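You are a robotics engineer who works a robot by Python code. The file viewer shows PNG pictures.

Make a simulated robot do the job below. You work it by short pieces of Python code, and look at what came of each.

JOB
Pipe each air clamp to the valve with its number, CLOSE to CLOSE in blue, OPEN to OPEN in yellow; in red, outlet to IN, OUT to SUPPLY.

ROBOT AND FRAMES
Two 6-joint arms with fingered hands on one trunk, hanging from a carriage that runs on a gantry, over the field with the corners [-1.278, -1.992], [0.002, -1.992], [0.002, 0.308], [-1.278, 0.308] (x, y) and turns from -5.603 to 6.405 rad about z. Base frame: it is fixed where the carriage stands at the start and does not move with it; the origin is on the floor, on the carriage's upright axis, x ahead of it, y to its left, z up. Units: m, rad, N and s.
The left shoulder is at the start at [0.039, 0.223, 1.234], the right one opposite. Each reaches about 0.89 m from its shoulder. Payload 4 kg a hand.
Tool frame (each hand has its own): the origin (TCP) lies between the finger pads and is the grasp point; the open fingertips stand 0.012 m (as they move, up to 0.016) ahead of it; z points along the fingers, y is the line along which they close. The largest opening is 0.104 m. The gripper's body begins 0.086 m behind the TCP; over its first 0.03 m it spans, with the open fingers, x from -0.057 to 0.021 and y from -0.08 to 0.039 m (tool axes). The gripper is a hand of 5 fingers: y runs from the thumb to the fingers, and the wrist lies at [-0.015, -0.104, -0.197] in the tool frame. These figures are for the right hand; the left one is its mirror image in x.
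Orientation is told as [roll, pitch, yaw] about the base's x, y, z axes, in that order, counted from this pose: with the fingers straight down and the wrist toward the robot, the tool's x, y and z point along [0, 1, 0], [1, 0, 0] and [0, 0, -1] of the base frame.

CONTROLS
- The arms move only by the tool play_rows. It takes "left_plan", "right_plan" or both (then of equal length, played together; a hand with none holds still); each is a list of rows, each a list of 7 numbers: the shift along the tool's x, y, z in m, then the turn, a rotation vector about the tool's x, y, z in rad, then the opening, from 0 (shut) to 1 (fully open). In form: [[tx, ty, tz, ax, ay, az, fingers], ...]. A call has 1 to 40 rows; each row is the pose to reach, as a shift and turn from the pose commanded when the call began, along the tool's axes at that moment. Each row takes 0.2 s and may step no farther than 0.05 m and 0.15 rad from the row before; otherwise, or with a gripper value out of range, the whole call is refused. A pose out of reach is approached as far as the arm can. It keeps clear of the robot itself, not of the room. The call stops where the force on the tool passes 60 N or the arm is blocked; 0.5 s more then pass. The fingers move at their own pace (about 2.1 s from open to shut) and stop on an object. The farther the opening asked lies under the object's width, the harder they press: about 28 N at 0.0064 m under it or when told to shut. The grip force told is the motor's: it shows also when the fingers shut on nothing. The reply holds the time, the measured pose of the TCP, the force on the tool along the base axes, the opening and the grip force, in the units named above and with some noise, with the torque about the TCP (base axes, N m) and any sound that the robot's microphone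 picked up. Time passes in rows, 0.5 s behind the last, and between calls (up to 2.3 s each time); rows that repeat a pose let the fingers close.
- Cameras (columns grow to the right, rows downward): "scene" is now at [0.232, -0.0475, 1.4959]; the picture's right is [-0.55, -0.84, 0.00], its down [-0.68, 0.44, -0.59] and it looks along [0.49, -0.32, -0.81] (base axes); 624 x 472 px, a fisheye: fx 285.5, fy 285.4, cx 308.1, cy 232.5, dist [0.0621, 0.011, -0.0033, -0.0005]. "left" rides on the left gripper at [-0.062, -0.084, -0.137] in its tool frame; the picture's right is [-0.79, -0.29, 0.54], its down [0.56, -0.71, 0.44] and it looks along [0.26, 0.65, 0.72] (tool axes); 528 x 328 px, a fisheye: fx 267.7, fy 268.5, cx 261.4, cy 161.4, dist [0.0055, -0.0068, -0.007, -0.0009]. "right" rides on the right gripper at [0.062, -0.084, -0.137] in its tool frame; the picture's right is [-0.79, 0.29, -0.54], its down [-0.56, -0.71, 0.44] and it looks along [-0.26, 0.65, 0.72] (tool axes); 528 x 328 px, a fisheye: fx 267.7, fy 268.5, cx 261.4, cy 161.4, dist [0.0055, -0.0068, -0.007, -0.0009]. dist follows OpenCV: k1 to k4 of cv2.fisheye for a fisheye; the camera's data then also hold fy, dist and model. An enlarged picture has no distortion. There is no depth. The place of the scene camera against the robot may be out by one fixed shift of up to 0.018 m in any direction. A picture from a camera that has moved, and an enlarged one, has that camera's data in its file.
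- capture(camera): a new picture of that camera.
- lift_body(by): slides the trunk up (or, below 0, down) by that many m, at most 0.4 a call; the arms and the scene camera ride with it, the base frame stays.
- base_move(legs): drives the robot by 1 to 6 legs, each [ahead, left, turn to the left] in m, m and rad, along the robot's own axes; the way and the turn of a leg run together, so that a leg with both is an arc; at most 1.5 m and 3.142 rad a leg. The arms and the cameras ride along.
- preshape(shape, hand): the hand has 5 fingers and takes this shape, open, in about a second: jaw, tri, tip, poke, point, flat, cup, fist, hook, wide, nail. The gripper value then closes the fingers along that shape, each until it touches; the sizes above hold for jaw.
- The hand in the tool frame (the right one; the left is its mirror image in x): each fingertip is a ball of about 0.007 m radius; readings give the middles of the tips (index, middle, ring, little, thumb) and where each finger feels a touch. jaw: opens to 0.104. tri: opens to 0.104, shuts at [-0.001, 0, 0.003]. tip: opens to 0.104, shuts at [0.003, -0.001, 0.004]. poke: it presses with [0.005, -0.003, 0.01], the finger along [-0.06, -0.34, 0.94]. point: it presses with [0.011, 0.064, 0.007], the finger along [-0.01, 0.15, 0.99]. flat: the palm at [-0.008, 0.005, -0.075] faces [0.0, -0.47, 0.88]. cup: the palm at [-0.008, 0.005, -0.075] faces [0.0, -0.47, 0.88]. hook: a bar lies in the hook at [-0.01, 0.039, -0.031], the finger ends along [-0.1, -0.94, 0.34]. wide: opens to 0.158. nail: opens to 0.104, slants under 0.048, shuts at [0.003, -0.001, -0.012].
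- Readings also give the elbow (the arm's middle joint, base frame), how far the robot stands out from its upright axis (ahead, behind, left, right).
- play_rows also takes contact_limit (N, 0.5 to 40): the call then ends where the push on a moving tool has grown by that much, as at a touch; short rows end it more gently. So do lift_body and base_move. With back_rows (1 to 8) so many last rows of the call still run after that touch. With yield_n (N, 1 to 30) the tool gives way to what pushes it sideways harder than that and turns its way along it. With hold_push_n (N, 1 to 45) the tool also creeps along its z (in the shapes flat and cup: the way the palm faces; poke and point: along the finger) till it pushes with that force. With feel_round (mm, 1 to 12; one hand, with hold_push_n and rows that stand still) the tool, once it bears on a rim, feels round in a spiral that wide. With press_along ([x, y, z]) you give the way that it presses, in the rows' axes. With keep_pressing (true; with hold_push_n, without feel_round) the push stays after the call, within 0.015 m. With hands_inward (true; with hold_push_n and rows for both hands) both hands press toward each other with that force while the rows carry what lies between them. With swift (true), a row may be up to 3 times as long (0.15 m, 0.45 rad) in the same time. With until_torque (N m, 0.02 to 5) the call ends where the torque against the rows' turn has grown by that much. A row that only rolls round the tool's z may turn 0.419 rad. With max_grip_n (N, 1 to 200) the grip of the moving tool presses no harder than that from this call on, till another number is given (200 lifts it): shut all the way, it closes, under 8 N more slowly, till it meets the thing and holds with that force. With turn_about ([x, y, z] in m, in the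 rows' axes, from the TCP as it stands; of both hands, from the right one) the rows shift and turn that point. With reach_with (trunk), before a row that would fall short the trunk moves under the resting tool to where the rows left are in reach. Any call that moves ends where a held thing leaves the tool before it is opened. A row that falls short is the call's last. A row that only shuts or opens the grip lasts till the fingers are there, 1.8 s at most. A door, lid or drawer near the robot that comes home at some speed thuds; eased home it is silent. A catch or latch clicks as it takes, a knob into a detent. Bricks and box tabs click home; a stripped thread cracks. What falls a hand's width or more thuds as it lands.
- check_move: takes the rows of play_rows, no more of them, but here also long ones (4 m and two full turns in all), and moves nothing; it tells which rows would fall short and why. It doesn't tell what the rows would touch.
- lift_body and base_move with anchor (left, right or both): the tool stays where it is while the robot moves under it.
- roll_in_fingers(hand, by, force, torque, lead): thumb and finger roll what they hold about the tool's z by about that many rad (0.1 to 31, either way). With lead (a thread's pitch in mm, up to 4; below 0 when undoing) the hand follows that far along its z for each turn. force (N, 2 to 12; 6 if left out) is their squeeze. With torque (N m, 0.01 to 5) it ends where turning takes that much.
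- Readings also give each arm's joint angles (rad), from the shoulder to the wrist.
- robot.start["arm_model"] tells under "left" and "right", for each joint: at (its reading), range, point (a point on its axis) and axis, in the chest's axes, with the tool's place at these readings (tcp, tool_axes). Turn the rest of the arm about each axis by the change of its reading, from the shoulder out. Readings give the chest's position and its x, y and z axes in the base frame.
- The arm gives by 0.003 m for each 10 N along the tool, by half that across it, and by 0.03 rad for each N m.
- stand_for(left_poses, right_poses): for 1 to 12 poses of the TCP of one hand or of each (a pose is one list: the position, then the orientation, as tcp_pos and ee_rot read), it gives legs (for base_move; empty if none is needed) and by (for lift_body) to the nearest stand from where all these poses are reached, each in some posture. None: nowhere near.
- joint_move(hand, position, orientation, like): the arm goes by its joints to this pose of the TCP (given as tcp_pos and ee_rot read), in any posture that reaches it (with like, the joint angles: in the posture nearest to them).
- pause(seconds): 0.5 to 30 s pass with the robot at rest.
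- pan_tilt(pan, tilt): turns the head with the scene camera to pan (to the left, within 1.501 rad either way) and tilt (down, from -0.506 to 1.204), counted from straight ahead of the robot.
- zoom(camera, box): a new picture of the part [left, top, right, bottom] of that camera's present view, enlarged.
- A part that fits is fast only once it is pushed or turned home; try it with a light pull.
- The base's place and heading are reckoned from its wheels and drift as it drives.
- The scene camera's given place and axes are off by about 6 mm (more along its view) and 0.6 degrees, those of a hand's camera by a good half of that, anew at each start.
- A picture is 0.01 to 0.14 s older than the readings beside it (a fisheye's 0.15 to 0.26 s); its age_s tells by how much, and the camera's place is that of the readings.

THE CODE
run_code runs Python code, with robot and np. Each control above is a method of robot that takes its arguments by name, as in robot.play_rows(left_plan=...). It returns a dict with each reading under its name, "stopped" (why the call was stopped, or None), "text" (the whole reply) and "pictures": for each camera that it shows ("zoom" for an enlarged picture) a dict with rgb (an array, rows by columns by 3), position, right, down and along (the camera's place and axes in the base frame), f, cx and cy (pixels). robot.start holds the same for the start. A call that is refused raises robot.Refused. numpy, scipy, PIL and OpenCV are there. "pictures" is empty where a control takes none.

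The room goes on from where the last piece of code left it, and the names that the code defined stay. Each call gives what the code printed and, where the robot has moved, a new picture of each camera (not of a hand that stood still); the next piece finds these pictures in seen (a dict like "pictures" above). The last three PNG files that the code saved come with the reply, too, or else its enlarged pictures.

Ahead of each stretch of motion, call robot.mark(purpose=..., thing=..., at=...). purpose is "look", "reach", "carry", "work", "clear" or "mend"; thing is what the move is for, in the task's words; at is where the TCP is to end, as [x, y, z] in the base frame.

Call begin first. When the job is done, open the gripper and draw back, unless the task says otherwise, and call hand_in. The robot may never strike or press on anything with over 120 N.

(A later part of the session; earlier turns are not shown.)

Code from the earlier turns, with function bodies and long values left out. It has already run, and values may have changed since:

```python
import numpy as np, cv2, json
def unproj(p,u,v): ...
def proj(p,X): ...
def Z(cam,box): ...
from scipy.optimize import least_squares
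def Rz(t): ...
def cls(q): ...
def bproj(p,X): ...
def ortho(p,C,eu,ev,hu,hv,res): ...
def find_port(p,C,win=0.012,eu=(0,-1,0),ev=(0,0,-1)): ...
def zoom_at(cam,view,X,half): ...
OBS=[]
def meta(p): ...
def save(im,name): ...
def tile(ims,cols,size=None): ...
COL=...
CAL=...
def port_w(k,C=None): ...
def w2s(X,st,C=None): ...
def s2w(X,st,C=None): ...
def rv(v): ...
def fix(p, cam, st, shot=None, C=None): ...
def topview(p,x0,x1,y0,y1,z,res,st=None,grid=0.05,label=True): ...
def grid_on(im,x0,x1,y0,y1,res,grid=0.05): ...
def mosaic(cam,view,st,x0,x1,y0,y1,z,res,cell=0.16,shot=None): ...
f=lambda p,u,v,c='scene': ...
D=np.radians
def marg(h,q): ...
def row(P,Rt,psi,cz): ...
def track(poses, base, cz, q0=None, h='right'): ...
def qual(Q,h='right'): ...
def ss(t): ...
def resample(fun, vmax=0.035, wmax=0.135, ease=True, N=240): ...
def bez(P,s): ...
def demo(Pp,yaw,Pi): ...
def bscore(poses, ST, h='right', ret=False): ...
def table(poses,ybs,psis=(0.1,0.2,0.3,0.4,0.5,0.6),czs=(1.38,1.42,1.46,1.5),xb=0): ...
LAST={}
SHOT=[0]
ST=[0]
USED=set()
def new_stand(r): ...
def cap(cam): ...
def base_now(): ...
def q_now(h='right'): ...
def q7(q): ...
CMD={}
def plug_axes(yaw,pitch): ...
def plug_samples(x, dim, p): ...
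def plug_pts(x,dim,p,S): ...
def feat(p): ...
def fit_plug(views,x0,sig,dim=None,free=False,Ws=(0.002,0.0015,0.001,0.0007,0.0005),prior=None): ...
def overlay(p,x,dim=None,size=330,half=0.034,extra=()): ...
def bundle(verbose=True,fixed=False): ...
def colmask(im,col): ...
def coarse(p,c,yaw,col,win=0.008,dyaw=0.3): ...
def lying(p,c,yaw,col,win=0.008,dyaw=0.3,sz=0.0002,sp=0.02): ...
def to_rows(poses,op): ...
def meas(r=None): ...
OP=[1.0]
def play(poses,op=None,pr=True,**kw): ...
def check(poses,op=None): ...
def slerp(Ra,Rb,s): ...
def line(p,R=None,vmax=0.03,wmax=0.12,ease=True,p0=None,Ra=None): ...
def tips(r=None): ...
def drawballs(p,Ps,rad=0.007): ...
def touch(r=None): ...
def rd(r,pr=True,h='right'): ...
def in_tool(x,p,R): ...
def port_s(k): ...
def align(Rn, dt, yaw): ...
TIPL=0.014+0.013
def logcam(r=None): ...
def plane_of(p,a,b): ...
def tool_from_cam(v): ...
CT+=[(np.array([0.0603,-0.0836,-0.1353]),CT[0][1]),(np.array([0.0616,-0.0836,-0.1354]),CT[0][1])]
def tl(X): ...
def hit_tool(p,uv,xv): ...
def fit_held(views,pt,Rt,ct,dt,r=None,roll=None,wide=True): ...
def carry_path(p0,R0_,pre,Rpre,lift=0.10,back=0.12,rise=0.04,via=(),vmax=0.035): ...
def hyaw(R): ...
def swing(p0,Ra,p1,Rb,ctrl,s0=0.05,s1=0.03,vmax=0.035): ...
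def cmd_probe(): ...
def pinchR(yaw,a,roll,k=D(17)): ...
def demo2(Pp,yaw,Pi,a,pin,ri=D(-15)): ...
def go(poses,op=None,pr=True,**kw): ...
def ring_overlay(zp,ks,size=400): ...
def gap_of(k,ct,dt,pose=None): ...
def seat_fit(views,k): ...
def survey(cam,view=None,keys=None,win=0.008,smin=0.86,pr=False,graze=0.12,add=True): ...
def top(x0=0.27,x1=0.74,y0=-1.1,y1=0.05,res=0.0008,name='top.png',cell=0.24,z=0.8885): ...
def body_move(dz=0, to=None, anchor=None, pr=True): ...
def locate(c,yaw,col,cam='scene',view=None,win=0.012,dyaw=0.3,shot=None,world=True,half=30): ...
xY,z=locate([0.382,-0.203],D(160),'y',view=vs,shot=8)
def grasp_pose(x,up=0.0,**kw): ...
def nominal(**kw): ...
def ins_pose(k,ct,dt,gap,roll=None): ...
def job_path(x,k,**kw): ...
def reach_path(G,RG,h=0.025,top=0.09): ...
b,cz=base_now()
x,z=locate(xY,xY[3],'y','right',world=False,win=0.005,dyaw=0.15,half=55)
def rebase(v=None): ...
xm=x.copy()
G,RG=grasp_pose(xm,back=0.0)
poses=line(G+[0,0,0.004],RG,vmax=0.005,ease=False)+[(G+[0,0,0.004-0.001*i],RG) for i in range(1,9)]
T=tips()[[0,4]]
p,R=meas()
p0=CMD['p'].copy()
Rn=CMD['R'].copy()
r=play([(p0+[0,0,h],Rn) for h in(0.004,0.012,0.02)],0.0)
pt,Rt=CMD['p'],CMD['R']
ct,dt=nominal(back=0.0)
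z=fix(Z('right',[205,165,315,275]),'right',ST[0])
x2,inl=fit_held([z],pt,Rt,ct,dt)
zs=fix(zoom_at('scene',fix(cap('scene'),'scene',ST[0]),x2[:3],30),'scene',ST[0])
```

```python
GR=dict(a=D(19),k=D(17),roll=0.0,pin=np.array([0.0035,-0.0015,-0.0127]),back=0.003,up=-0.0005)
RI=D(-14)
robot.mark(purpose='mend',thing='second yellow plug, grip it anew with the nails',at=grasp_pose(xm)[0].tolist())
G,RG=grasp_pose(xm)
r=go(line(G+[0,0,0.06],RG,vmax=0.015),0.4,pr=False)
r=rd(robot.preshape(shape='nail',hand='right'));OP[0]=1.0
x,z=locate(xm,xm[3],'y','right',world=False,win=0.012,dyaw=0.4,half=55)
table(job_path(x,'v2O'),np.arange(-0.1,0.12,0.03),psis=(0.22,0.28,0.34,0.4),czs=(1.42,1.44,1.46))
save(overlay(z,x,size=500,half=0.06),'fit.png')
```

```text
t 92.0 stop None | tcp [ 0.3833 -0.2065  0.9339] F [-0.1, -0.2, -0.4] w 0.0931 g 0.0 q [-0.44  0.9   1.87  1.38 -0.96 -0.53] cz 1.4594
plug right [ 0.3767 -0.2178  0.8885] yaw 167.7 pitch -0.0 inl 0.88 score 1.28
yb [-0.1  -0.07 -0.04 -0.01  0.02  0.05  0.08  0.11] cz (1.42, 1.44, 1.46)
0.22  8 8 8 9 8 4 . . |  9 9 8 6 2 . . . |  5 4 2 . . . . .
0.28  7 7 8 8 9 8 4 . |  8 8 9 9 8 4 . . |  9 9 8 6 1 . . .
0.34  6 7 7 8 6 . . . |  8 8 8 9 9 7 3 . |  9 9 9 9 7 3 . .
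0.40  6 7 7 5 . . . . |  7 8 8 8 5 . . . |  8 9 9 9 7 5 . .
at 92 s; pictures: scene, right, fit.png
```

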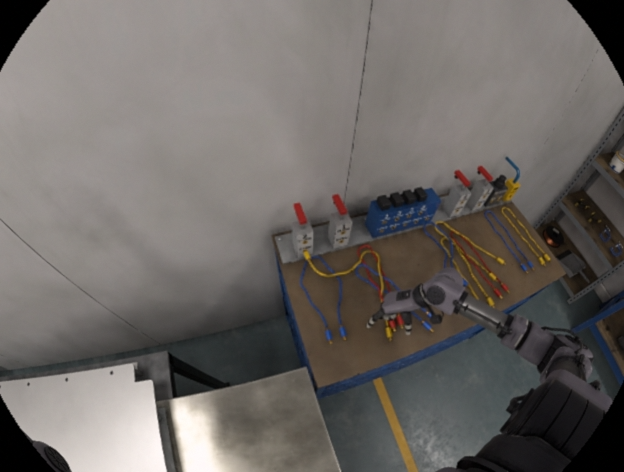

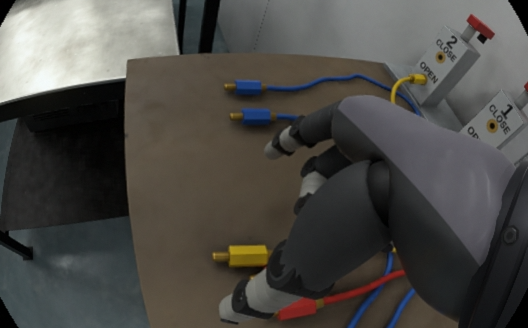

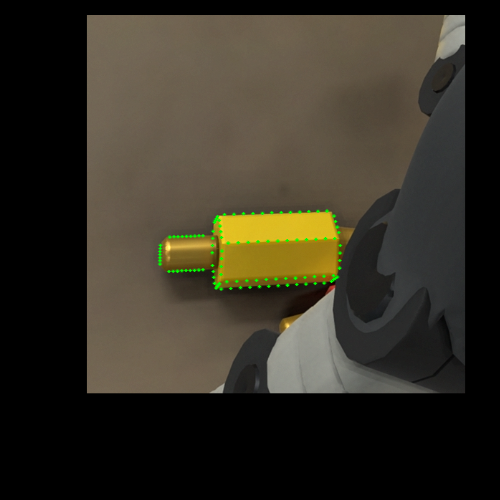

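```python
body_move(dz=-0.02,to=(-0.002,-0.01,0.32),anchor='right')
def relocate(keys=None,pr=True):
    # fit the stand's drift from ports seen by the scene camera, all else fixed
    st=ST[0];n0=len(OBS);sh,view,out=survey('scene',keys=keys,win=0.012,pr=False);O=OBS[n0:]
    def res(d):
        C=dict(CAL,stand={**CAL['stand'],st:d});return np.concatenate([(bproj(fix(o['p'],'scene',st,None,C),w2s(port_w(o['k']),st,C))-o['uv']) for o in O]+[(d-d0)/[0.003,0.005,0.004]*0.5])
    d0=CAL['stand'][st].copy();f=least_squares(res,d0,x_scale=1e-3,loss='soft_l1');CAL['stand'][st]=f.x
    if pr:print('stand',st,'ports',list(out),'drift mm',np.round(f.x*1000,1),'was',np.round(d0*1000,1),'rms px',np.sqrt(np.mean(f.fun[:-3]**2)).round(2))
    return sh,view
sh,vs=relocate()
top(0.31,0.56,-0.42,-0.12,0.0004,cell=0.15)
xY,z=locate([0.377,-0.216],D(168),'y',view=vs);xL,z=locate([0.399,-0.235],D(172),'r',view=vs,win=0.008);xR,z=locate([0.402,-0.265],D(172),'r',view=vs,win=0.008)
```

```text
t 95.3 stop None | tcp [ 0.3833 -0.2054  0.9345] F [0.2, -1.1, -0.7] w 0.0946 g 0.1 q [-0.49  0.99  1.93  1.42 -0.9  -0.48] cz 1.4401
t 97.8 stop None | tcp [ 0.3818 -0.2047  0.9339] F [0.1, 1.2, -0.4] w 0.0946 g 0.1 q [-0.41  0.7   2.06  1.09 -1.1  -0.3 ] cz 1.4399
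   base [-0.0003 -0.0051  0.317 ]
   aim-meas [ 1.2 -1.2  0.5] [-1.   0.9  0.1]
stand 2 ports ['c2C', 'c1C', 'c1O', 'v1C', 'v1O', 'v2C', 'v2O', 'v3C', 'v3O', 'v4C', 'v4O', 'SUP', 'c4C', 'c4O', 'c3C', 'IN'] drift mm [ 0.4 -1.8  0.5] was [-0.  -1.6  0.8] rms px 0.11
plug scene [ 0.3768 -0.2175  0.8885] yaw 168.0 pitch 0.1 inl 0.84 score 1.37
plug scene [ 0.4003 -0.2381  0.8885] yaw 175.6 pitch -0.2 inl 0.71 score 1.13
plug scene [ 0.4004 -0.2673  0.8885] yaw 169.9 pitch -0.3 inl 0.59 score 0.82
at 102 s; pictures: scene, left, top.png
```

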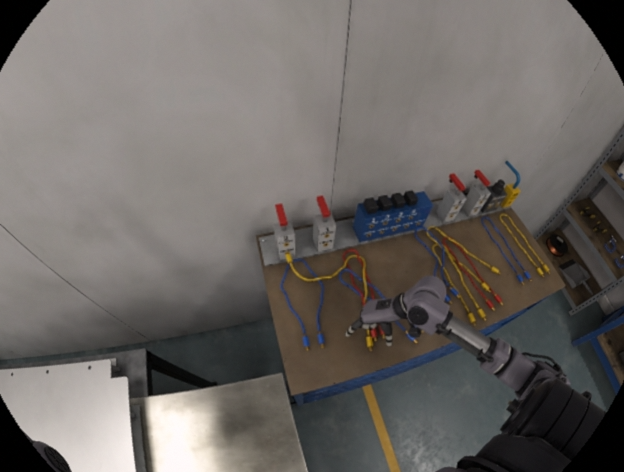

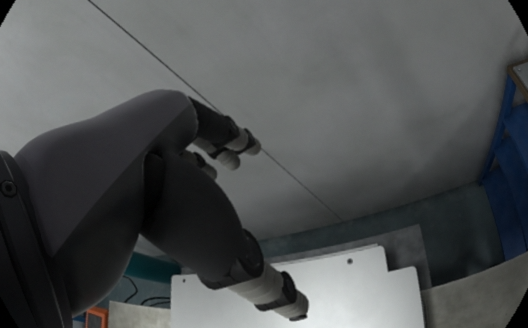

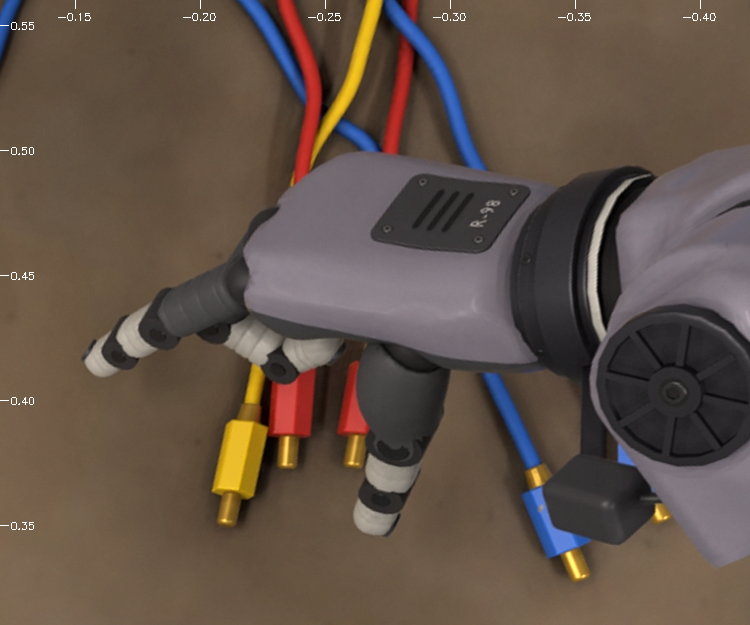

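```python
def held_fit(ct,dt,show=True,scene=True,name='fit.png'):
    vr=rebase();pt,Rt=CMD['p'],CMD['R'];st=ST[0]
    z=fix(Z('right',[215,160,325,270]),'right',st)
    x,inl=fit_held([z],pt,Rt,ct,dt);c,d=in_tool(x,pt,Rt);ims=[overlay(z,x,size=400)]
    print('held',c,d,'inl %.2f'%inl[0],'lean %.1f skew %.1f'%(np.degrees(np.arcsin(d[2])),np.degrees(np.arctan2(-d[1],d[0]))))
    if scene:
        zs=fix(zoom_at('scene',fix(cap('scene'),'scene',st),x[:3],30),'scene',st);ims.append(overlay(zs,x,size=400))
    if show:save(np.hstack(ims),name)
    return c,d,x,ims
rebase();xm=xY.copy();G,RG=grasp_pose(xm,back=0.002);d=plug_axes(xm[3],0)[0];A1=G+d*0.014+[0,0,0.0012]
p0=CMD['p'].copy();Ra=CMD['R'].copy()
poses=resample(lambda s:(bez([p0,A1+[0,0,0.05],A1+[0,0,0.02],A1],s),slerp(Ra,RG,min(1,2*s))),0.0055,0.1)
print(len(poses));r=go(poses,0.215);touch()
r=go(line(G-[0,0,0.0002],RG,vmax=0.004),0.215);touch();print(tips()[[0,4]])
z=fix(Z('right',[215,160,325,270]),'right',ST[0]);zs=fix(zoom_at('scene',fix(cap('scene'),'scene',ST[0]),G,30),'scene',ST[0])
save(np.hstack([np.clip(z['rgb']*1.4,0,255),cv2.resize(np.clip(zs['rgb']*1.4,0,255),(528,528))]),'fit.png')
```

```text
14
t 107.2 stop None | tcp [ 0.3643 -0.2154  0.8767] F [-0.9, 0.4, 1.8] w 0.0213 g 0.1 q [-0.36  0.58  1.88  1.11 -1.18 -0.62] cz 1.4399
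    right_touch: [-, [-0.0128, 0.0088, -0.0239], -, -, -]
   off aim mm [-0.3 -1.   0.7] mrad [ 4.2 -1.2  2.9]
   tips [[0.007, 0.0177, -0.0115], [-0.0095, -0.0041, -0.047], [0.0007, -0.0198, -0.0123]] touch [None, [-0.0128, 0.0088, -0.0239], None, None, None]
t 108.7 stop None | tcp [ 0.3773 -0.218   0.875 ] F [-1.0, 0.7, 4.2] w 0.023 g 0.1 q [-0.32  0.57  1.83  1.13 -1.2  -0.64] cz 1.4399
    right_touch: [[0.0025, 0.0203, -0.0053], -, [-0.0304, -0.0005, -0.0319], -, [-0.0058, -0.0172, -0.015]]
   off aim mm [-1.  -0.7  0.4] mrad [ 2.  -3.4  4.2]
   tips [[0.0074, 0.0167, -0.0116], [-0.01, -0.003, -0.0467], [0.0005, -0.0204, -0.0134]] touch [[0.0025, 0.0203, -0.0053], None, [-0.0304, -0.0005, -0.0319], None, [-0.0058, -0.0172, -0.015]]
[[ 0.3826 -0.2006  0.8867]
 [ 0.3716 -0.2366  0.8897]]
at 109 s; pictures: scene, right, fit.png
```

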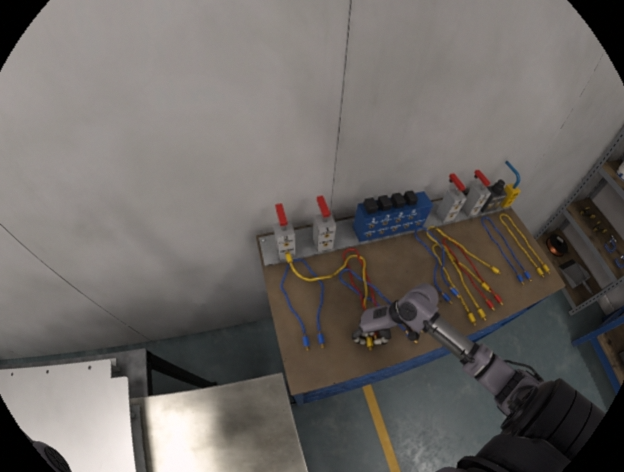

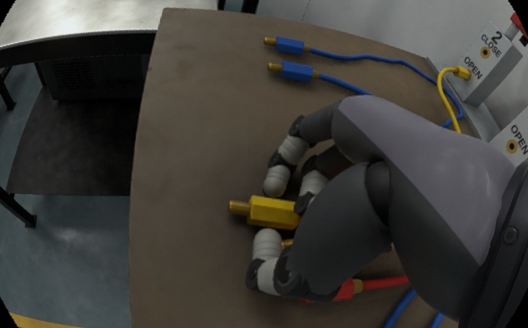

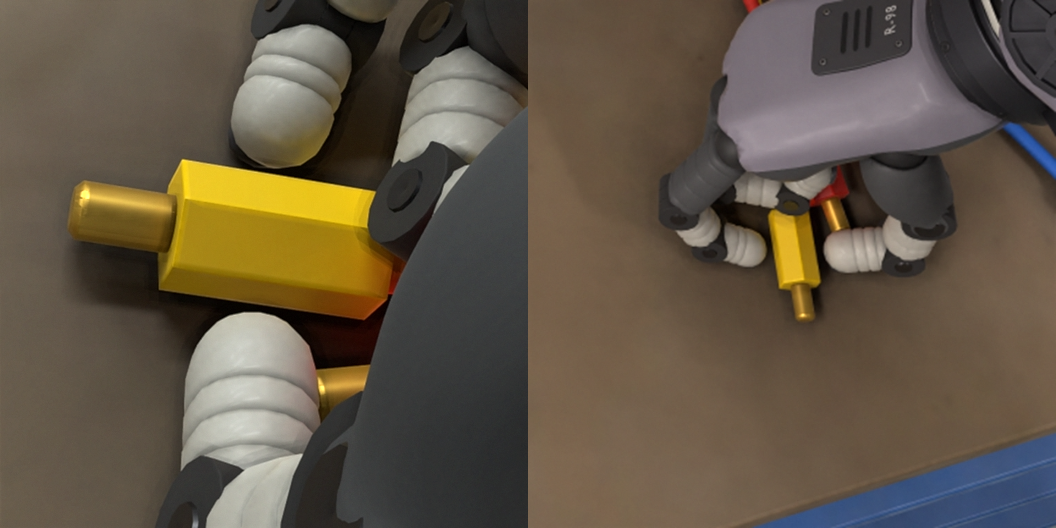

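```python
p0=CMD['p'].copy();Rn=grasp_pose(xm,roll=D(2))[1]
r=play([(p0,Rn)]*3,0.0);touch()
r=play([(p0+[0,0,h],Rn) for h in(0.004,0.012,0.02)],0.0);touch();logcam()
ct,dt=nominal(back=0.0);ct,dt,x2,_=held_fit(ct,dt)
```

```text
t 109.8 stop None | tcp [ 0.3788 -0.2197  0.8742] F [-1.5, 0.1, 0.2] w 0.0139 g 12.7 q [-0.33  0.59  1.82  1.18 -1.17 -0.66] cz 1.4399
    left_mean force: [0.21, -0.23, 0.0]
    right_mean force: [-0.1, 0.7, 1.04]
    right_touch: [[0.0046, 0.0057, -0.0144], -, -, -, [0.0013, -0.0092, -0.013]]
   off aim mm [ 0.5 -2.4 -0.4] mrad [-1.8  3.4 -2.9]
   tips [[0.007, 0.0098, -0.0145], [-0.0097, -0.003, -0.0505], [-0.0004, -0.0135, -0.0134]] touch [[0.0046, 0.0057, -0.0144], None, None, None, [0.0013, -0.0092, -0.013]]
t 110.9 stop None | tcp [ 0.3772 -0.2179  0.8937] F [0.1, 0.9, 0.3] w 0.0108 g 12.5 q [-0.35  0.64  1.89  1.19 -1.16 -0.6 ] cz 1.4399
    right_touch: [[0.0061, 0.0062, -0.0141], -, -, -, [0.0003, -0.0096, -0.0124]]
   off aim mm [-1.1 -0.6 -0.9] mrad [-1.8  3.4 -2.9]
   tips [[0.0064, 0.0095, -0.0135], [-0.0107, -0.0025, -0.0582], [-0.0001, -0.0138, -0.0131]] touch [[0.0061, 0.0062, -0.0141], None, None, None, [0.0003, -0.0096, -0.0124]]
held [ 0.0039 -0.0029 -0.0125] [ 0.9052 -0.311   0.2895] inl 0.83 lean 16.8 skew 19.0
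at 111 s; pictures: scene, right, fit.png
```

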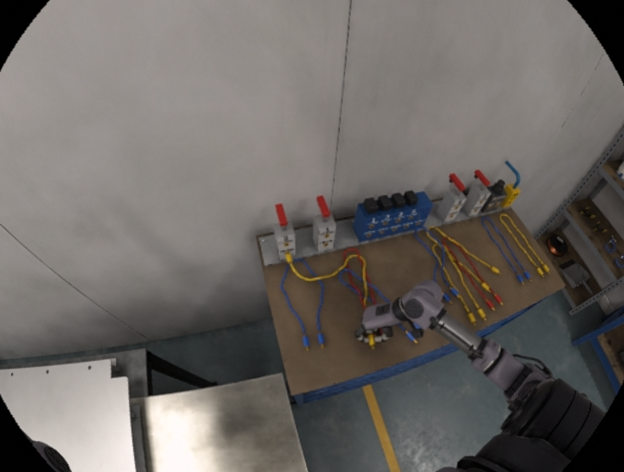

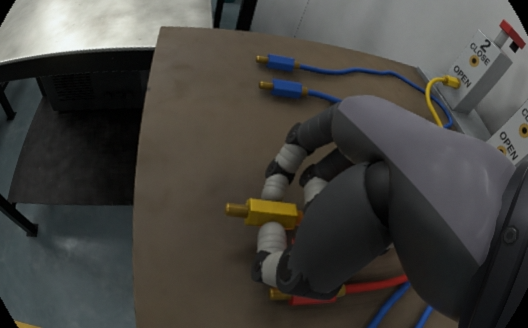

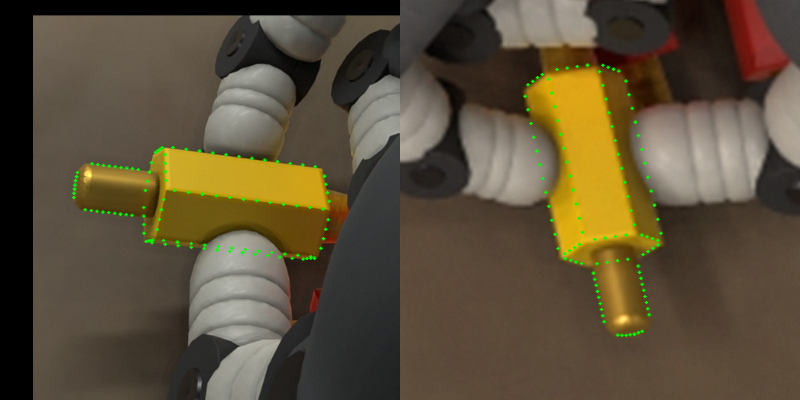

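```python
def carry(k,ct,dt,thing,gap=0.06,lift=0.10,back=0.08,rise=0.04,via=(),vmax=0.035,**kw):
    pre,Rp=ins_pose(k,ct,dt,gap);poses=carry_path(CMD['p'],CMD['R'],pre,Rp,lift=lift,back=back,rise=rise,via=via,vmax=vmax)
    end=[ins_pose(k,ct,dt,g) for g in(0.03,0.0,-0.015)];b,cz=base_now();q=qual(track(poses+end,b,cz,q_now()));pe,Re=end[-1]
    print('rows',len(poses),'qual',q,'cam at end',pe+Re@[0.062,-0.084,-0.137])
    if q[0]<0.05:raise RuntimeError('poor path')
    robot.mark(purpose='carry',thing=thing,at=ins_pose(k,ct,dt,-0.008)[0].tolist())
    r=go(poses,0.0,**kw);touch();logcam();return r
def port_look(k,ct,dt,keys=None):
    # port and plug in one view of the hand camera
    c,d,x,ims=held_fit(ct,dt,show=False,scene=False);vr=cap('right');st=ST[0];vf=fix(vr,'right',st);X,yw=port_s(k)
    zr=zoom_at('right',vf,X+[0,0,0.0],40);zp=fix(zr,'right',st)
    Xm,s,rad,im,cc=find_port(zp,X,0.014,eu=Rz(yw)@[0,-1,0]);o,ray=unproj(zp,*proj(zp,Xm))
    # port on the seen ray, nearest to the expected one (height weighs most)
    Wt=np.diag([1/0.001,1/0.0013,1/0.0008]);t=np.linalg.lstsq((Wt@ray)[:,None],Wt@(X-o),rcond=None)[0][0];e=o+t*ray-X
    print('port',k,'score %.2f rad %.1f'%(s,rad*1000),'shift mm',np.round(e*1000,1),'graze deg %.0f'%np.degrees(np.arcsin(ray[0])))
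    ov=ring_overlay(zp,[k],528);q=proj(zp,Xm);cv2.drawMarker(ov,(int(q[0]),int(q[1])),(255,0,255),cv2.MARKER_CROSS,9,1)
    save(np.hstack(ims+[cv2.resize(ov,(400,400),interpolation=cv2.INTER_AREA)]),'fit.png')
    return c,d,(e if s>0.8 else np.zeros(3))
r=carry('v2O',ct,dt,'yellow plug to valve 2 OPEN',max_grip_n=200)
ct,dt,e=port_look('v2O',ct,dt)
```

```text
rows 25 qual (np.float64(0.43), 0.26) cam at end [ 0.7414 -0.3636  1.0777]
t 116.7 stop None | tcp [ 0.625  -0.3866  0.9142] F [0.3, 0.3, 0.6] w 0.0088 g 12.5 q [ 0.33  0.43  1.13  0.03 -1.51  2.16] cz 1.4399
    right_touch: [[0.0066, 0.0059, -0.0134], -, -, -, [0.0003, -0.0091, -0.0128]]
   off aim mm [ 1.2 -1.2  2. ] mrad [-1.3  1.9  3.7]
   tips [[0.0068, 0.0088, -0.0117], [-0.0107, -0.0025, -0.0582], [-0.0003, -0.0136, -0.0138]] touch [[0.0066, 0.0059, -0.0134], None, None, None, [0.0003, -0.0091, -0.0128]]
held [ 0.0028 -0.0018 -0.0106] [ 0.8699 -0.3392  0.3579] inl 0.74 lean 21.0 skew 21.3
port v2O score 0.99 rad 4.2 shift mm [2.1 1.6 0.3] graze deg 15
at 119 s; pictures: scene, right, fit.png
```

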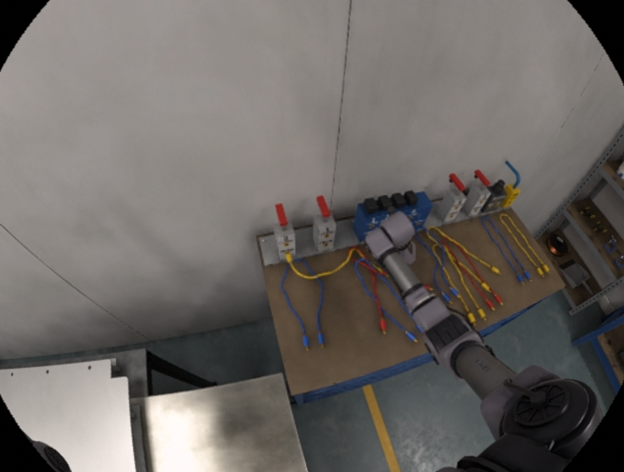

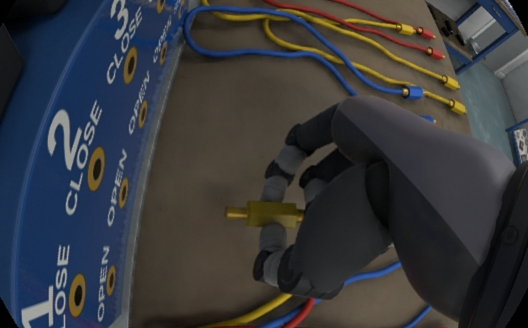

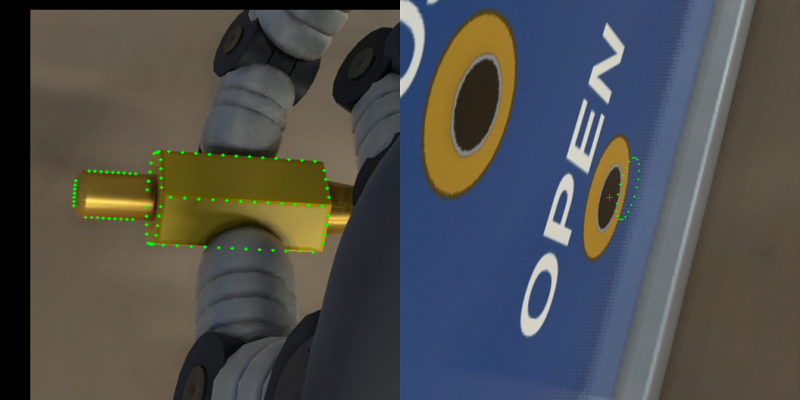

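```python
def survey(cam,view=None,keys=None,win=0.008,smin=0.86,pr=False,graze=0.12,add=True):
    view=view or cap(cam);SHOT[0]+=1;sh=SHOT[0];st=ST[0];vf=fix(view,cam,st);out={};Rr=Rz(CAL['stand'][st][2]);zs=[]
    ks=[k for k in keys or COL if k not in USED];ks.sort(key=lambda k:np.linalg.norm(w2s(port_w(k),st)-vf['position']))
    for k in ks:
        X=w2s(port_w(k),st);d=X-vf['position'];dist=np.linalg.norm(d)
        if d[0]/dist<graze or d@vf['along']/dist<0.5:continue
        box=[X+[a*0.003,b_*0.012,c_*0.012] for a in(-1,1) for b_ in(-1,1) for c_ in(-1,1)];zf=None
        for z,f_ in zs:
            uv=bproj(f_,np.array(box))
            if uv.min()>4 and uv.max()<z['rgb'].shape[0]-4:zf=f_;break
        if zf is None:
            z=zoom_at(cam,vf,X,int(max(45,4.5/dist)))
            if z is None:continue
            zf=fix(z,cam,st);zs.append((z,zf))
        Xm,s,rad,im,c=find_port(zf,X,min(0.022,max(win,0.004*dist/d[0])),eu=Rr@[0,-1,0]);uv=proj(zf,Xm)
        if s>smin and 0.0038<rad<0.0053 and 8<uv[0]<z['rgb'].shape[1]-8 and 8<uv[1]<z['rgb'].shape[0]-8:
            o=dict(cam=cam,k=k,stand=st,p=meta(z),uv=uv,shot=sh);out[k]=np.round((Xm-X)[1:]*1000,1)
            if add:OBS.append(o)
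    if pr:print(cam,sh,{k:v.tolist() for k,v in out.items()})
    return sh,view,out
shp,vr,out=survey('right',pr=True)
bundle();print(CAL['shot'][('right',shp)],CAL['shot'][('right',7)],CAL['shot'][('right',4)],CAL['shot'][('right',2)],CAL['shot'][('right',0)])
print(np.round(np.array([a for a,b in CT])*1000,1).T)
```

```text
right 10 {'v2C': [2.8, 5.4], 'v1C': [0.5, 5.4], 'v3C': [5.0, 5.2], 'v2O': [2.8, 7.9], 'v1O': [0.4, 8.0], 'v3O': [5.2, 7.9], 'v4O': [7.5, 7.7], 'SUP': [10.0, 7.9]}
rack [0.7116 0.0026 0.9267 0.0499] sd [0.0007 0.0026 0.0016 0.0001] zt 0.8896 0.0016
ys [-0.0502 -0.1801 -0.3349 -0.3849 -0.4349 -0.4849 -0.5349 -0.6898 -0.8199 -0.9008 -0.9487 -1.0348]
scene [ 0.0007  0.0005 -0.0024  0.0071  0.0102 -0.0052] sd [0.0037 0.0037 0.0051 0.0011 0.0015 0.002 ]
right [-0.0038 -0.0027 -0.0001  0.0034  0.0007 -0.0036] sd [0.0007 0.0009 0.0013 0.0014 0.0012 0.0019]
shift [-0.0067 -0.      0.0028] sd [0.0042 0.0039 0.0048]
stand [ 0.0014 -0.0013  0.0008]
rms [('s', 0, 0.31, 0.7), ('r', 0, 0.54, 0.8), ('l', 0, 0.44, 0.2), ('s', 1, 0.09, 0.4), ('r', 2, 0.22, 0.9), ('s', 6, 0.21, 0.4), ('r', 7, 0.4, 1.1), ('s', 8, 0.23, 0.4), ('s', 9, 0.21, 0.6), ('r', 10, 0.13, 0.7), ('r', 4, 0.34, 0.6)]
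[ 0.0001 -0.0001  0.0004  0.0001  0.0003 -0.0003] [-0.0005  0.0003  0.0001  0.0004 -0.0005 -0.0009] [ 0.     -0.0003 -0.0003  0.0004  0.0004  0.0004] [ 0.0004  0.0003  0.     -0.0009  0.0006  0.0006] [-0.0002 -0.0003 -0.0002  0.0002 -0.0008 -0.0001]
[[  60.8   60.3   61.6   60.5   62.    60.4   60.5   61.3   62.    59.5   61.2   61.7]
 [ -83.3  -83.6  -83.6  -85.2  -85.   -85.2  -84.5  -84.   -81.8  -81.3  -83.7  -86.5]
 [-136.3 -135.3 -135.4 -135.5 -135.4 -134.9 -135.6 -136.4 -135.  -137.7 -136.8 -135.1]]
at 122 s; pictures: 338_zoom.png, 339_zoom.png, 340_zoom.png
```

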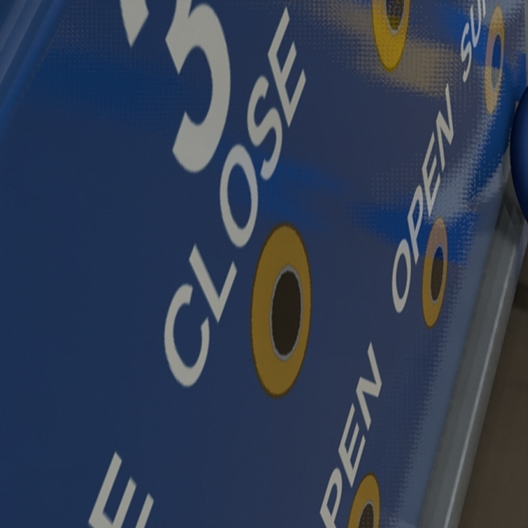

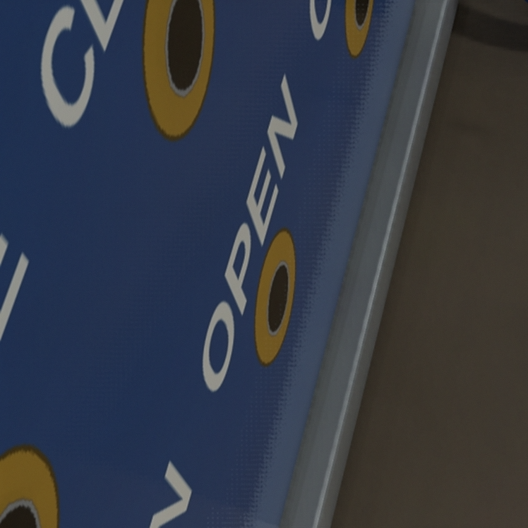

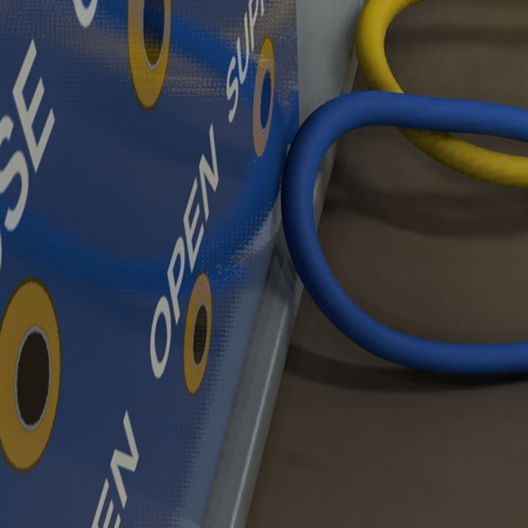

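```python
def rebase(v=None,shot=None):
    v=v or cap('right');q=v
    if shot is not None:q=fix(v,'right',ST[0],shot,dict(CAL,right=np.zeros(6)))
    CMD['p'],CMD['R']=tool_from_cam(q);return v
def fit_held(views,pt,Rt,ct,dt,sp=0.004,sa=0.15,r=None):
    r=r or LAST;T=np.array(r['right_fingertips']);mid=pt+Rt@((T[0]+T[4])/2)
    c=pt+Rt@ct;d=Rt@dt;best=None
    def prior(xx):
        dd,l,u=plug_axes(xx[3],xx[4]);e=mid-xx[:3];return np.array([e@l/0.001,e@u/0.002])
    for ro in(0,0.26,0.52,0.78):
        x,_,inl=fit_plug(views,np.r_[c,np.arctan2(d[1],d[0]),np.arcsin(d[2]),ro],np.r_[sp,sp,sp,sa,sa,.5],Ws=(0.003,0.002,0.0015,0.001,0.0007,0.0005,0.0003),prior=prior)
        if best is None or sum(inl)>sum(best[1]):best=(x,inl)
    return best
def bright(p):
    g=float(np.clip(200/np.percentile(p['rgb'].max(2),98),1,3));return dict(meta(p),rgb=np.clip(p['rgb']*g/1.4,0,255).astype(np.uint8))
vr=rebase(shot=shp);pt,Rt=CMD['p'],CMD['R']
z=fix(Z('right',[222,170,307,255]),'right',ST[0],shp)
c0=np.array([0.0039,-0.0029,-0.0125]);d0=np.array([0.9052,-0.311,0.2895]);ims=[]
for sp in(0.004,0.0003):
    x,inl=fit_held([z],pt,Rt,c0,d0,sp=sp);c,d=in_tool(x,pt,Rt);print(c,d,c+TIPL*d,inl,np.degrees([np.arcsin(d[2]),np.arctan2(-d[1],d[0]),x[5]]));ims.append(overlay(bright(z),x,size=700,half=0.026))
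save(np.hstack(ims),'fit.png')
```

```text
[ 0.0032 -0.002  -0.0118] [ 0.8621 -0.3327  0.3822] [ 0.0265 -0.011  -0.0015] [0.8064516129032258] [22.4721 21.0996  7.6977]
[ 0.0035 -0.0025 -0.0126] [ 0.8602 -0.3235  0.3943] [ 0.0267 -0.0112 -0.0019] [0.7634408602150538] [23.2215 20.6121  7.6644]
at 125 s; pictures: fit.png
```

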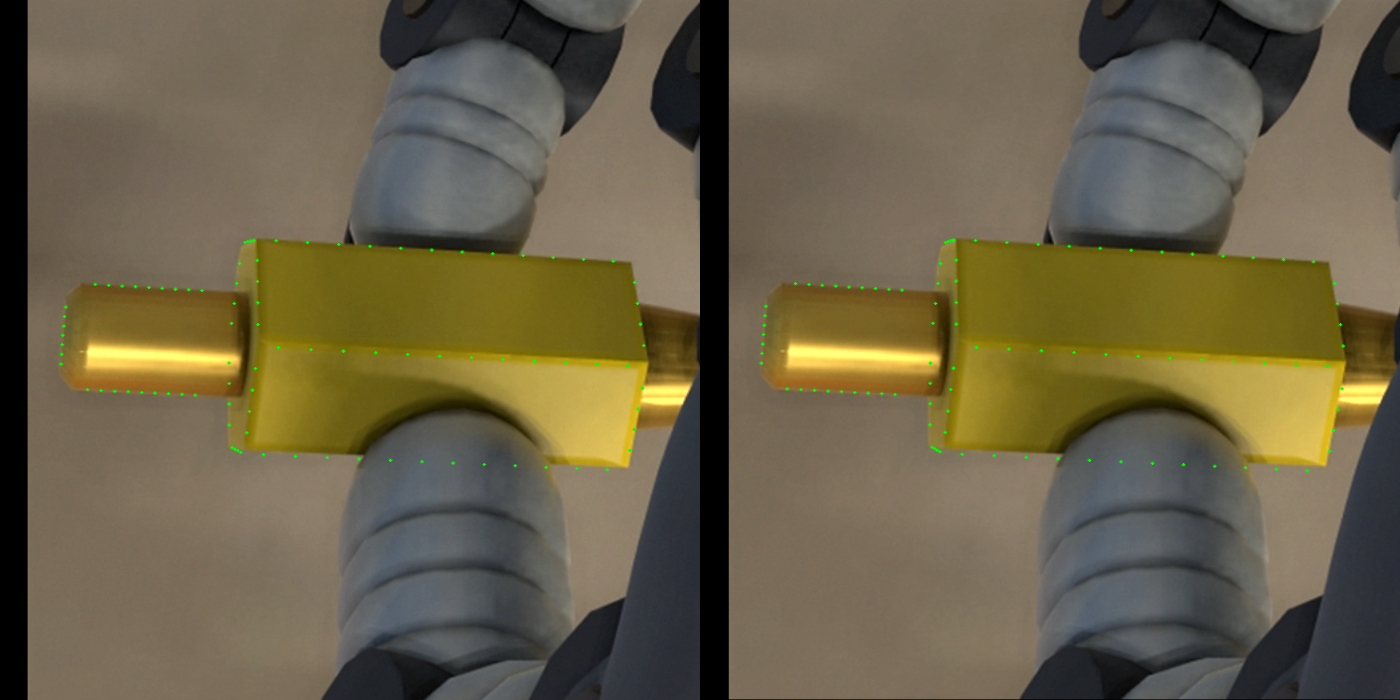

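```python
ct=np.array([0.0033,-0.0022,-0.0121]);dt=np.array([0.8612,-0.328,0.388]);dt/=np.linalg.norm(dt)
def insert(k,ct,dt,thing,limit=5,deep=-0.012,off=(0,0,0)):
    off=np.array(off,float);robot.mark(purpose='work',thing=thing,at=ins_pose(k,ct,dt,-0.008)[0].tolist())
    p1,R1=ins_pose(k,ct,dt,0.004);p1=p1+off;p0=CMD['p'].copy();Ra=CMD['R'].copy();d=R1@dt
    poses=resample(lambda s:(bez([p0,p1-d*0.03,p1-d*0.015,p1],s),slerp(Ra,R1,ss(min(1,1.5*s)))),0.005,0.05,ease=False,N=40)
    poses+=[(p1+d*a,R1) for a in np.arange(0.002,0.004-deep+1e-6,0.002)]
    r=go(poses,0.0,contact_limit=limit);logcam();state(k,ct,dt);return r
def state(k,ct,dt):
    print('   tip rel port mm: reading',gap_of(k,ct,dt),'camera',gap_of(k,ct,dt,tool_from_cam(cap('right'))),'torque',LAST['right_torque'])
r=insert('v2O',ct,dt,'push the yellow plug into valve 2 OPEN')
```

```text
t 129.4 stop stopped in row 20 (right hand): the force on the tool changed by as much as was asked; the commanded pose now lies on the row's line, as far along as the tool got | tcp [ 0.6929 -0.3862  0.9132] F [0.4, -0.9, -1.2] w 0.007 g 28.2 q [ 0.57  0.39  0.74 -0.06 -1.28  2.2 ] cz 1.4399
    right_touch: [[0.0057, 0.0046, -0.011], -, -, -, [-0.0007, -0.0078, -0.0132]]
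   tip rel port mm: reading [ 5.7 -2.5 -0.9] camera [ 4.8 -1.  -1. ] torque [0.05, 0.09, -0.01]
at 130 s; pictures: scene, right
```

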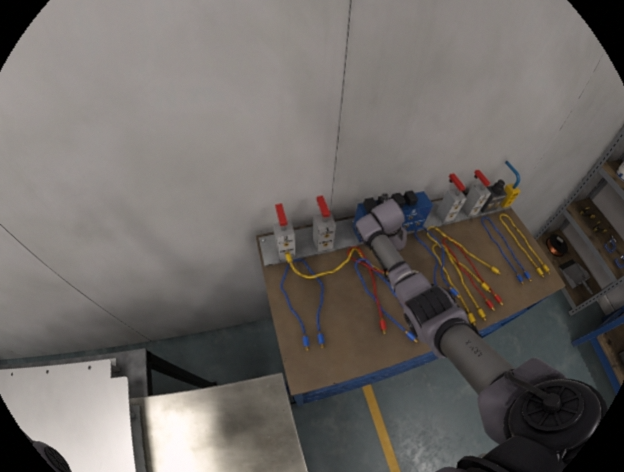

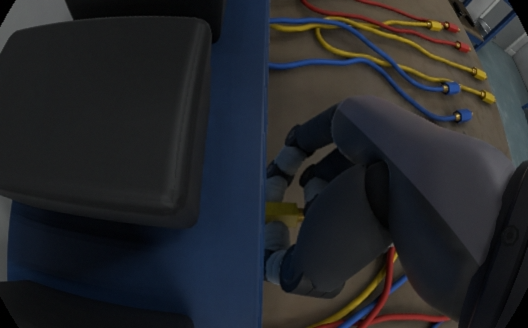

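```python
p0=CMD['p'].copy();Rn=CMD['R'].copy()
for a in(0.004,0.009,0.015,0.021):
    pa=CMD['p'].copy();pb=p0+[a,0,0]
    r=play([(pa+(pb-pa)*s,Rn) for s in(0.5,1,1,1)],0.0,pr=False)
    print(a,r['stopped'],'mean F',r.get('right_mean force'),'grip',r['right_grip_force'],r.get('right_touch'),[l for l in r['text'].split('\n') if 'sound' in l or 'heard' in l or 'click' in l]);state('v2O',ct,dt)
    if r['stopped'] or r['right_ft_force'][0]<-27:break
z=Z('right',[240,160,340,260]);save(bright(z)['rgb']*1.4,'fit.png')
```

```text
0.004 None mean F [-5.13, -1.23, 0.21] grip 28.1 [[0.0069, 0.0055, -0.012], None, None, None, [-0.0012, -0.0083, -0.0131]] []
   tip rel port mm: reading [ 6.  -2.4 -2.3] camera [ 6.9 -1.6 -2.8] torque [0.05, 0.0, -0.03]
0.009 None mean F [-11.77, -1.43, 1.57] grip 28.4 [[0.0051, 0.0056, -0.0114], None, None, None, [-0.0019, -0.0084, -0.0132]] []
   tip rel port mm: reading [ 8.2 -2.7 -4.1] camera [ 7.6 -3.  -3.4] torque [0.04, -0.11, -0.08]
0.015 None mean F [-18.6, 0.58, 4.43] grip 27.4 [[0.0051, 0.005, -0.0129], None, None, None, [-0.0037, -0.0066, -0.015]] []
   tip rel port mm: reading [10.8 -3.6 -5.3] camera [11.3 -1.7 -3.7] torque [0.06, -0.19, -0.15]
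0.021 None mean F [-26.4, 2.62, 6.92] grip 28.2 [[0.0047, 0.0051, -0.0135], None, None, None, [-0.0063, -0.0064, -0.0163]] []
   tip rel port mm: reading [14.7 -3.4 -4.8] camera [14.3 -2.4 -4.8] torque [0.02, -0.19, -0.17]
at 137 s; pictures: scene, right, left, fit.png
```

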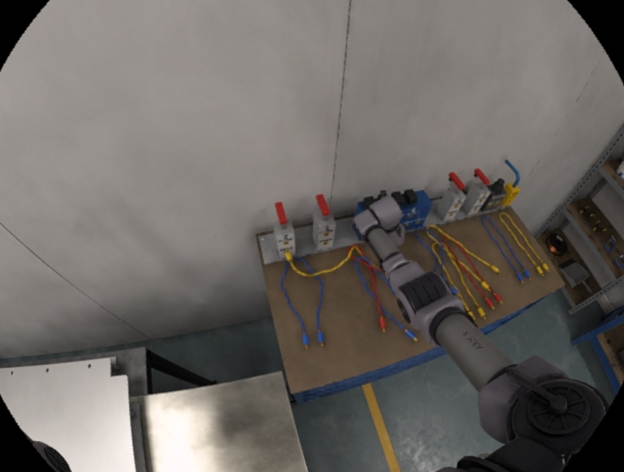

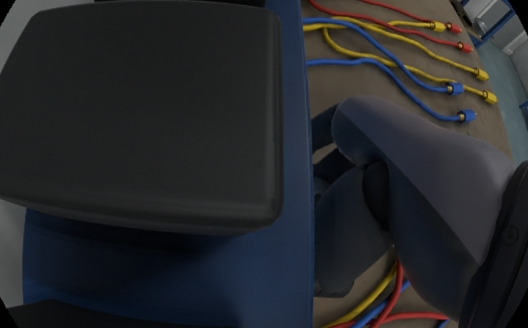

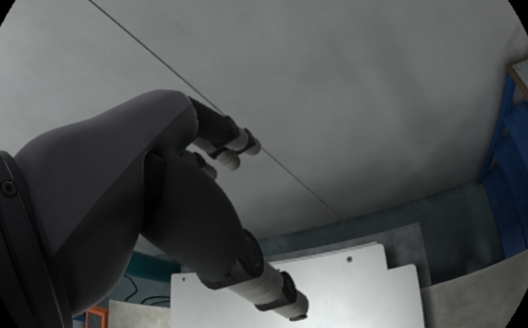

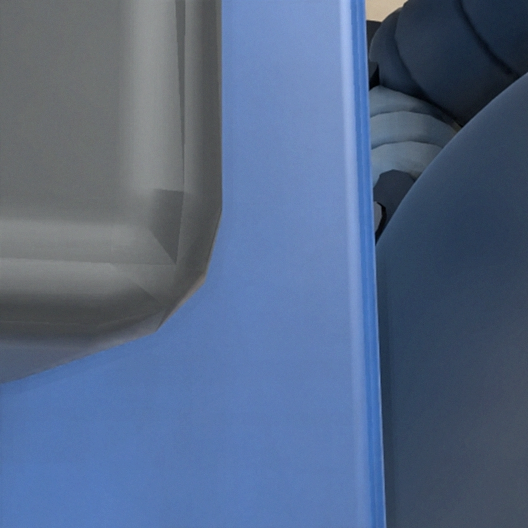

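```python
for a in(0.008,0.002,-0.002):
    pa=CMD['p'].copy();pb=p0+[a,-0.0007,-0.0007]
    r=play([(pa+(pb-pa)*s,Rn) for s in(0.5,1,1,1)],0.0,pr=False)
    print(a,r['stopped'],'mean F',r.get('right_mean force'),'grip',r['right_grip_force'],r.get('right_touch'));state('v2O',ct,dt)
    if r['right_mean force'][0]>3:break
```

```text
0.008 None mean F [-3.65, -1.22, -1.31] grip 28.1 [[0.0043, 0.0051, -0.0128], None, None, None, [-0.0054, -0.0064, -0.0149]]
   tip rel port mm: reading [10.7 -2.4 -2.3] camera [11.1 -2.3 -3. ] torque [0.04, 0.05, -0.05]
0.002 None mean F [1.15, -1.7, -1.3] grip 28.3 [[0.0046, 0.0057, -0.0118], None, None, None, [-0.0039, -0.0061, -0.0139]]
   tip rel port mm: reading [ 7.1 -1.7 -2.3] camera [ 7.2 -1.6 -3. ] torque [-0.01, 0.09, -0.02]
-0.002 None mean F [-0.57, 0.01, 0.34] grip 12.1 [[0.0051, 0.0047, -0.0112], None, None, None, [-0.0029, -0.0074, -0.0137]]
   tip rel port mm: reading [ 2.6 -1.1 -2.6] camera [ 3.4  0.  -1.2] torque [0.03, 0.03, -0.02]
at 143 s; pictures: scene, right, left
```

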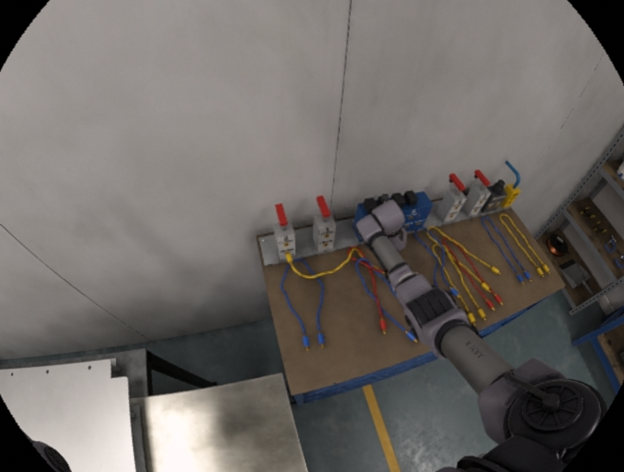

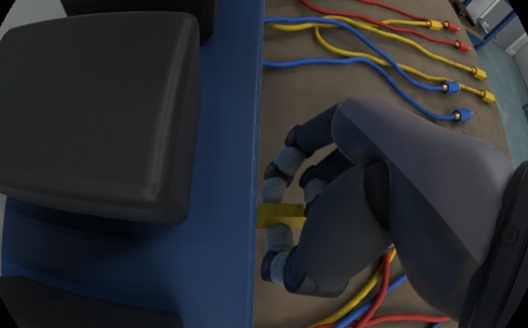

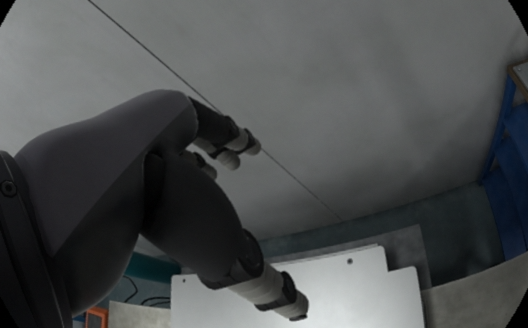

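```python
vr=cap('right');pt,Rt=tool_from_cam(vr);z=fix(Z('right',[222,170,307,255]),'right',ST[0])
x,inl=fit_held([z],pt,Rt,ct,dt);c,d=in_tool(x,pt,Rt);print(c,d,c+TIPL*d,inl,np.degrees([np.arcsin(d[2]),np.arctan2(-d[1],d[0])]))
vs=cap('scene');zs=fix(zoom_at('scene',fix(vs,'scene',ST[0]),port_s('c2O')[0],20),'scene',ST[0]);xs=seat_fit([zs],'c2O')
save(np.hstack([overlay(bright(z),x,size=500,half=0.026),overlay(zs,xs,size=500,half=0.03,extra=[port_s('c2O')[0]])]),'fit.png')
```

```text
[-0.0004 -0.0008 -0.0116] [ 0.8114 -0.284   0.5108] [ 0.0215 -0.0085  0.0022] [0.5596330275229358] [30.72   19.2933]
seat c2O gap mm 5.5 yz [-2.3 -1.4] yaw,pitch deg [4.7 4.6] [0.8715596330275229]
at 147 s; pictures: fit.png
```

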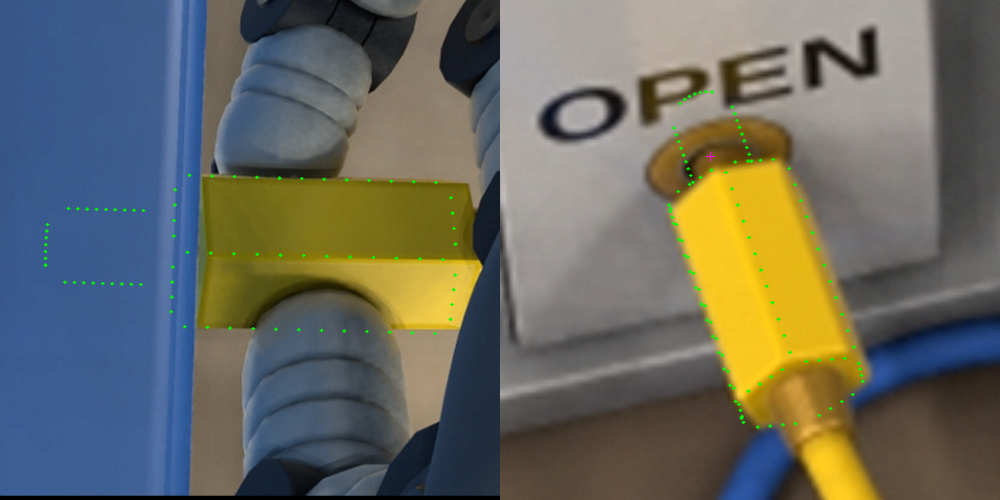

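```python
robot.mark(purpose='mend',thing='yellow plug at valve 2 OPEN, draw it clear and press it home again',at=ins_pose('v2O',ct,dt,-0.013)[0].tolist())
c1=np.array([-0.0025,0.0,-0.0135]);d1=np.array([0.79,-0.28,0.545]);d1/=np.linalg.norm(d1)
p1,R1=ins_pose('v2O',c1,d1,0.03);pa=CMD['p'].copy();Ra=CMD['R'].copy()
r=go(resample(lambda s:(bez([pa,pa-[0.02,0,0],p1],s),slerp(Ra,R1,ss((s-0.25)/0.75))),0.008,0.06),0.0);logcam()
def pnp(keys=None,pr=True):
    # tie this view of the hand camera to the ports it sees
    st=ST[0];n0=len(OBS);sh,view,out=survey('right',keys=keys);O=OBS[n0:];sg=np.r_[[.001]*3,[.0015]*3]
    def res(e):
        C=dict(CAL,shot={('right',sh):e});r=[]
        for o in O:
            q=fix(o['p'],'right',st,sh,C);X=w2s(port_w(o['k']),st);n=np.linalg.norm(X-q['position'])
            r.append((bproj(q,X)-o['uv'])/(q['f']*np.hypot(0.0003,0.00012/n)))
        return np.concatenate(r+[e/sg])
    f=least_squares(res,np.zeros(6),x_scale=1e-3,loss='soft_l1',f_scale=2);CAL['shot'][('right',sh)]=f.x
    if pr:print('pnp',list(out),'shift mm',np.round(np.c_[view['right'],view['down'],view['along']]@f.x[:3]*1000,1),'rms',np.sqrt(np.mean(f.fun[:-6]**2)).round(2) if O else None)
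    return sh,view
def near(k,n=0.16):return [j for j in COL if abs(port_w(j)[1]-port_w(k)[1])<n]
def look_in(k,ct,dt,sp=0.003,sa=0.15,name='fit.png'):
    sh,vr=pnp(near(k));rebase(vr,sh);pt,Rt=CMD['p'],CMD['R'];st=ST[0]
    z=fix(Z('right',[222,170,307,255]),'right',st,sh)
    x,inl=fit_held([z],pt,Rt,ct,dt,sp=sp,sa=sa);c,d=in_tool(x,pt,Rt)
    print('held',c,d,'tip',c+TIPL*d,'inl %.2f'%inl[0],'lean %.1f skew %.1f'%(np.degrees(np.arcsin(d[2])),np.degrees(np.arctan2(-d[1],d[0]))),'tip rel port',gap_of(k,c,d,(pt,Rt)))
    save(overlay(bright(z),x,size=480,half=0.026),name);return c,d
ct,dt=look_in('v2O',c1,d1)
```

```text
t 149.4 stop None | tcp [ 0.665  -0.3832  0.9164] F [-0.4, 0.4, 0.8] w 0.0048 g 12.0 q [ 0.29  0.41  1.13 -0.06 -1.26  2.37] cz 1.4403
    right_touch: [[0.0053, 0.004, -0.0113], -, -, -, [-0.0012, -0.0074, -0.012]]
   off aim mm [-0.4  1.1 -0.3] mrad [-1.2  0.2 -0.9]
pnp ['v2C', 'v1C', 'v3C', 'v2O', 'v1O', 'v4C', 'v3O', 'v4O', 'SUP'] shift mm [1.2 1.6 0.1] rms 0.37
held [-0.0023  0.0007 -0.0119] [ 0.8444 -0.3489  0.4065] tip [ 0.0205 -0.0088 -0.001 ] inl 0.75 lean 24.0 skew 22.4 tip rel port [-28.1   2.8   3.6]
at 151 s; pictures: scene, right, fit.png
```

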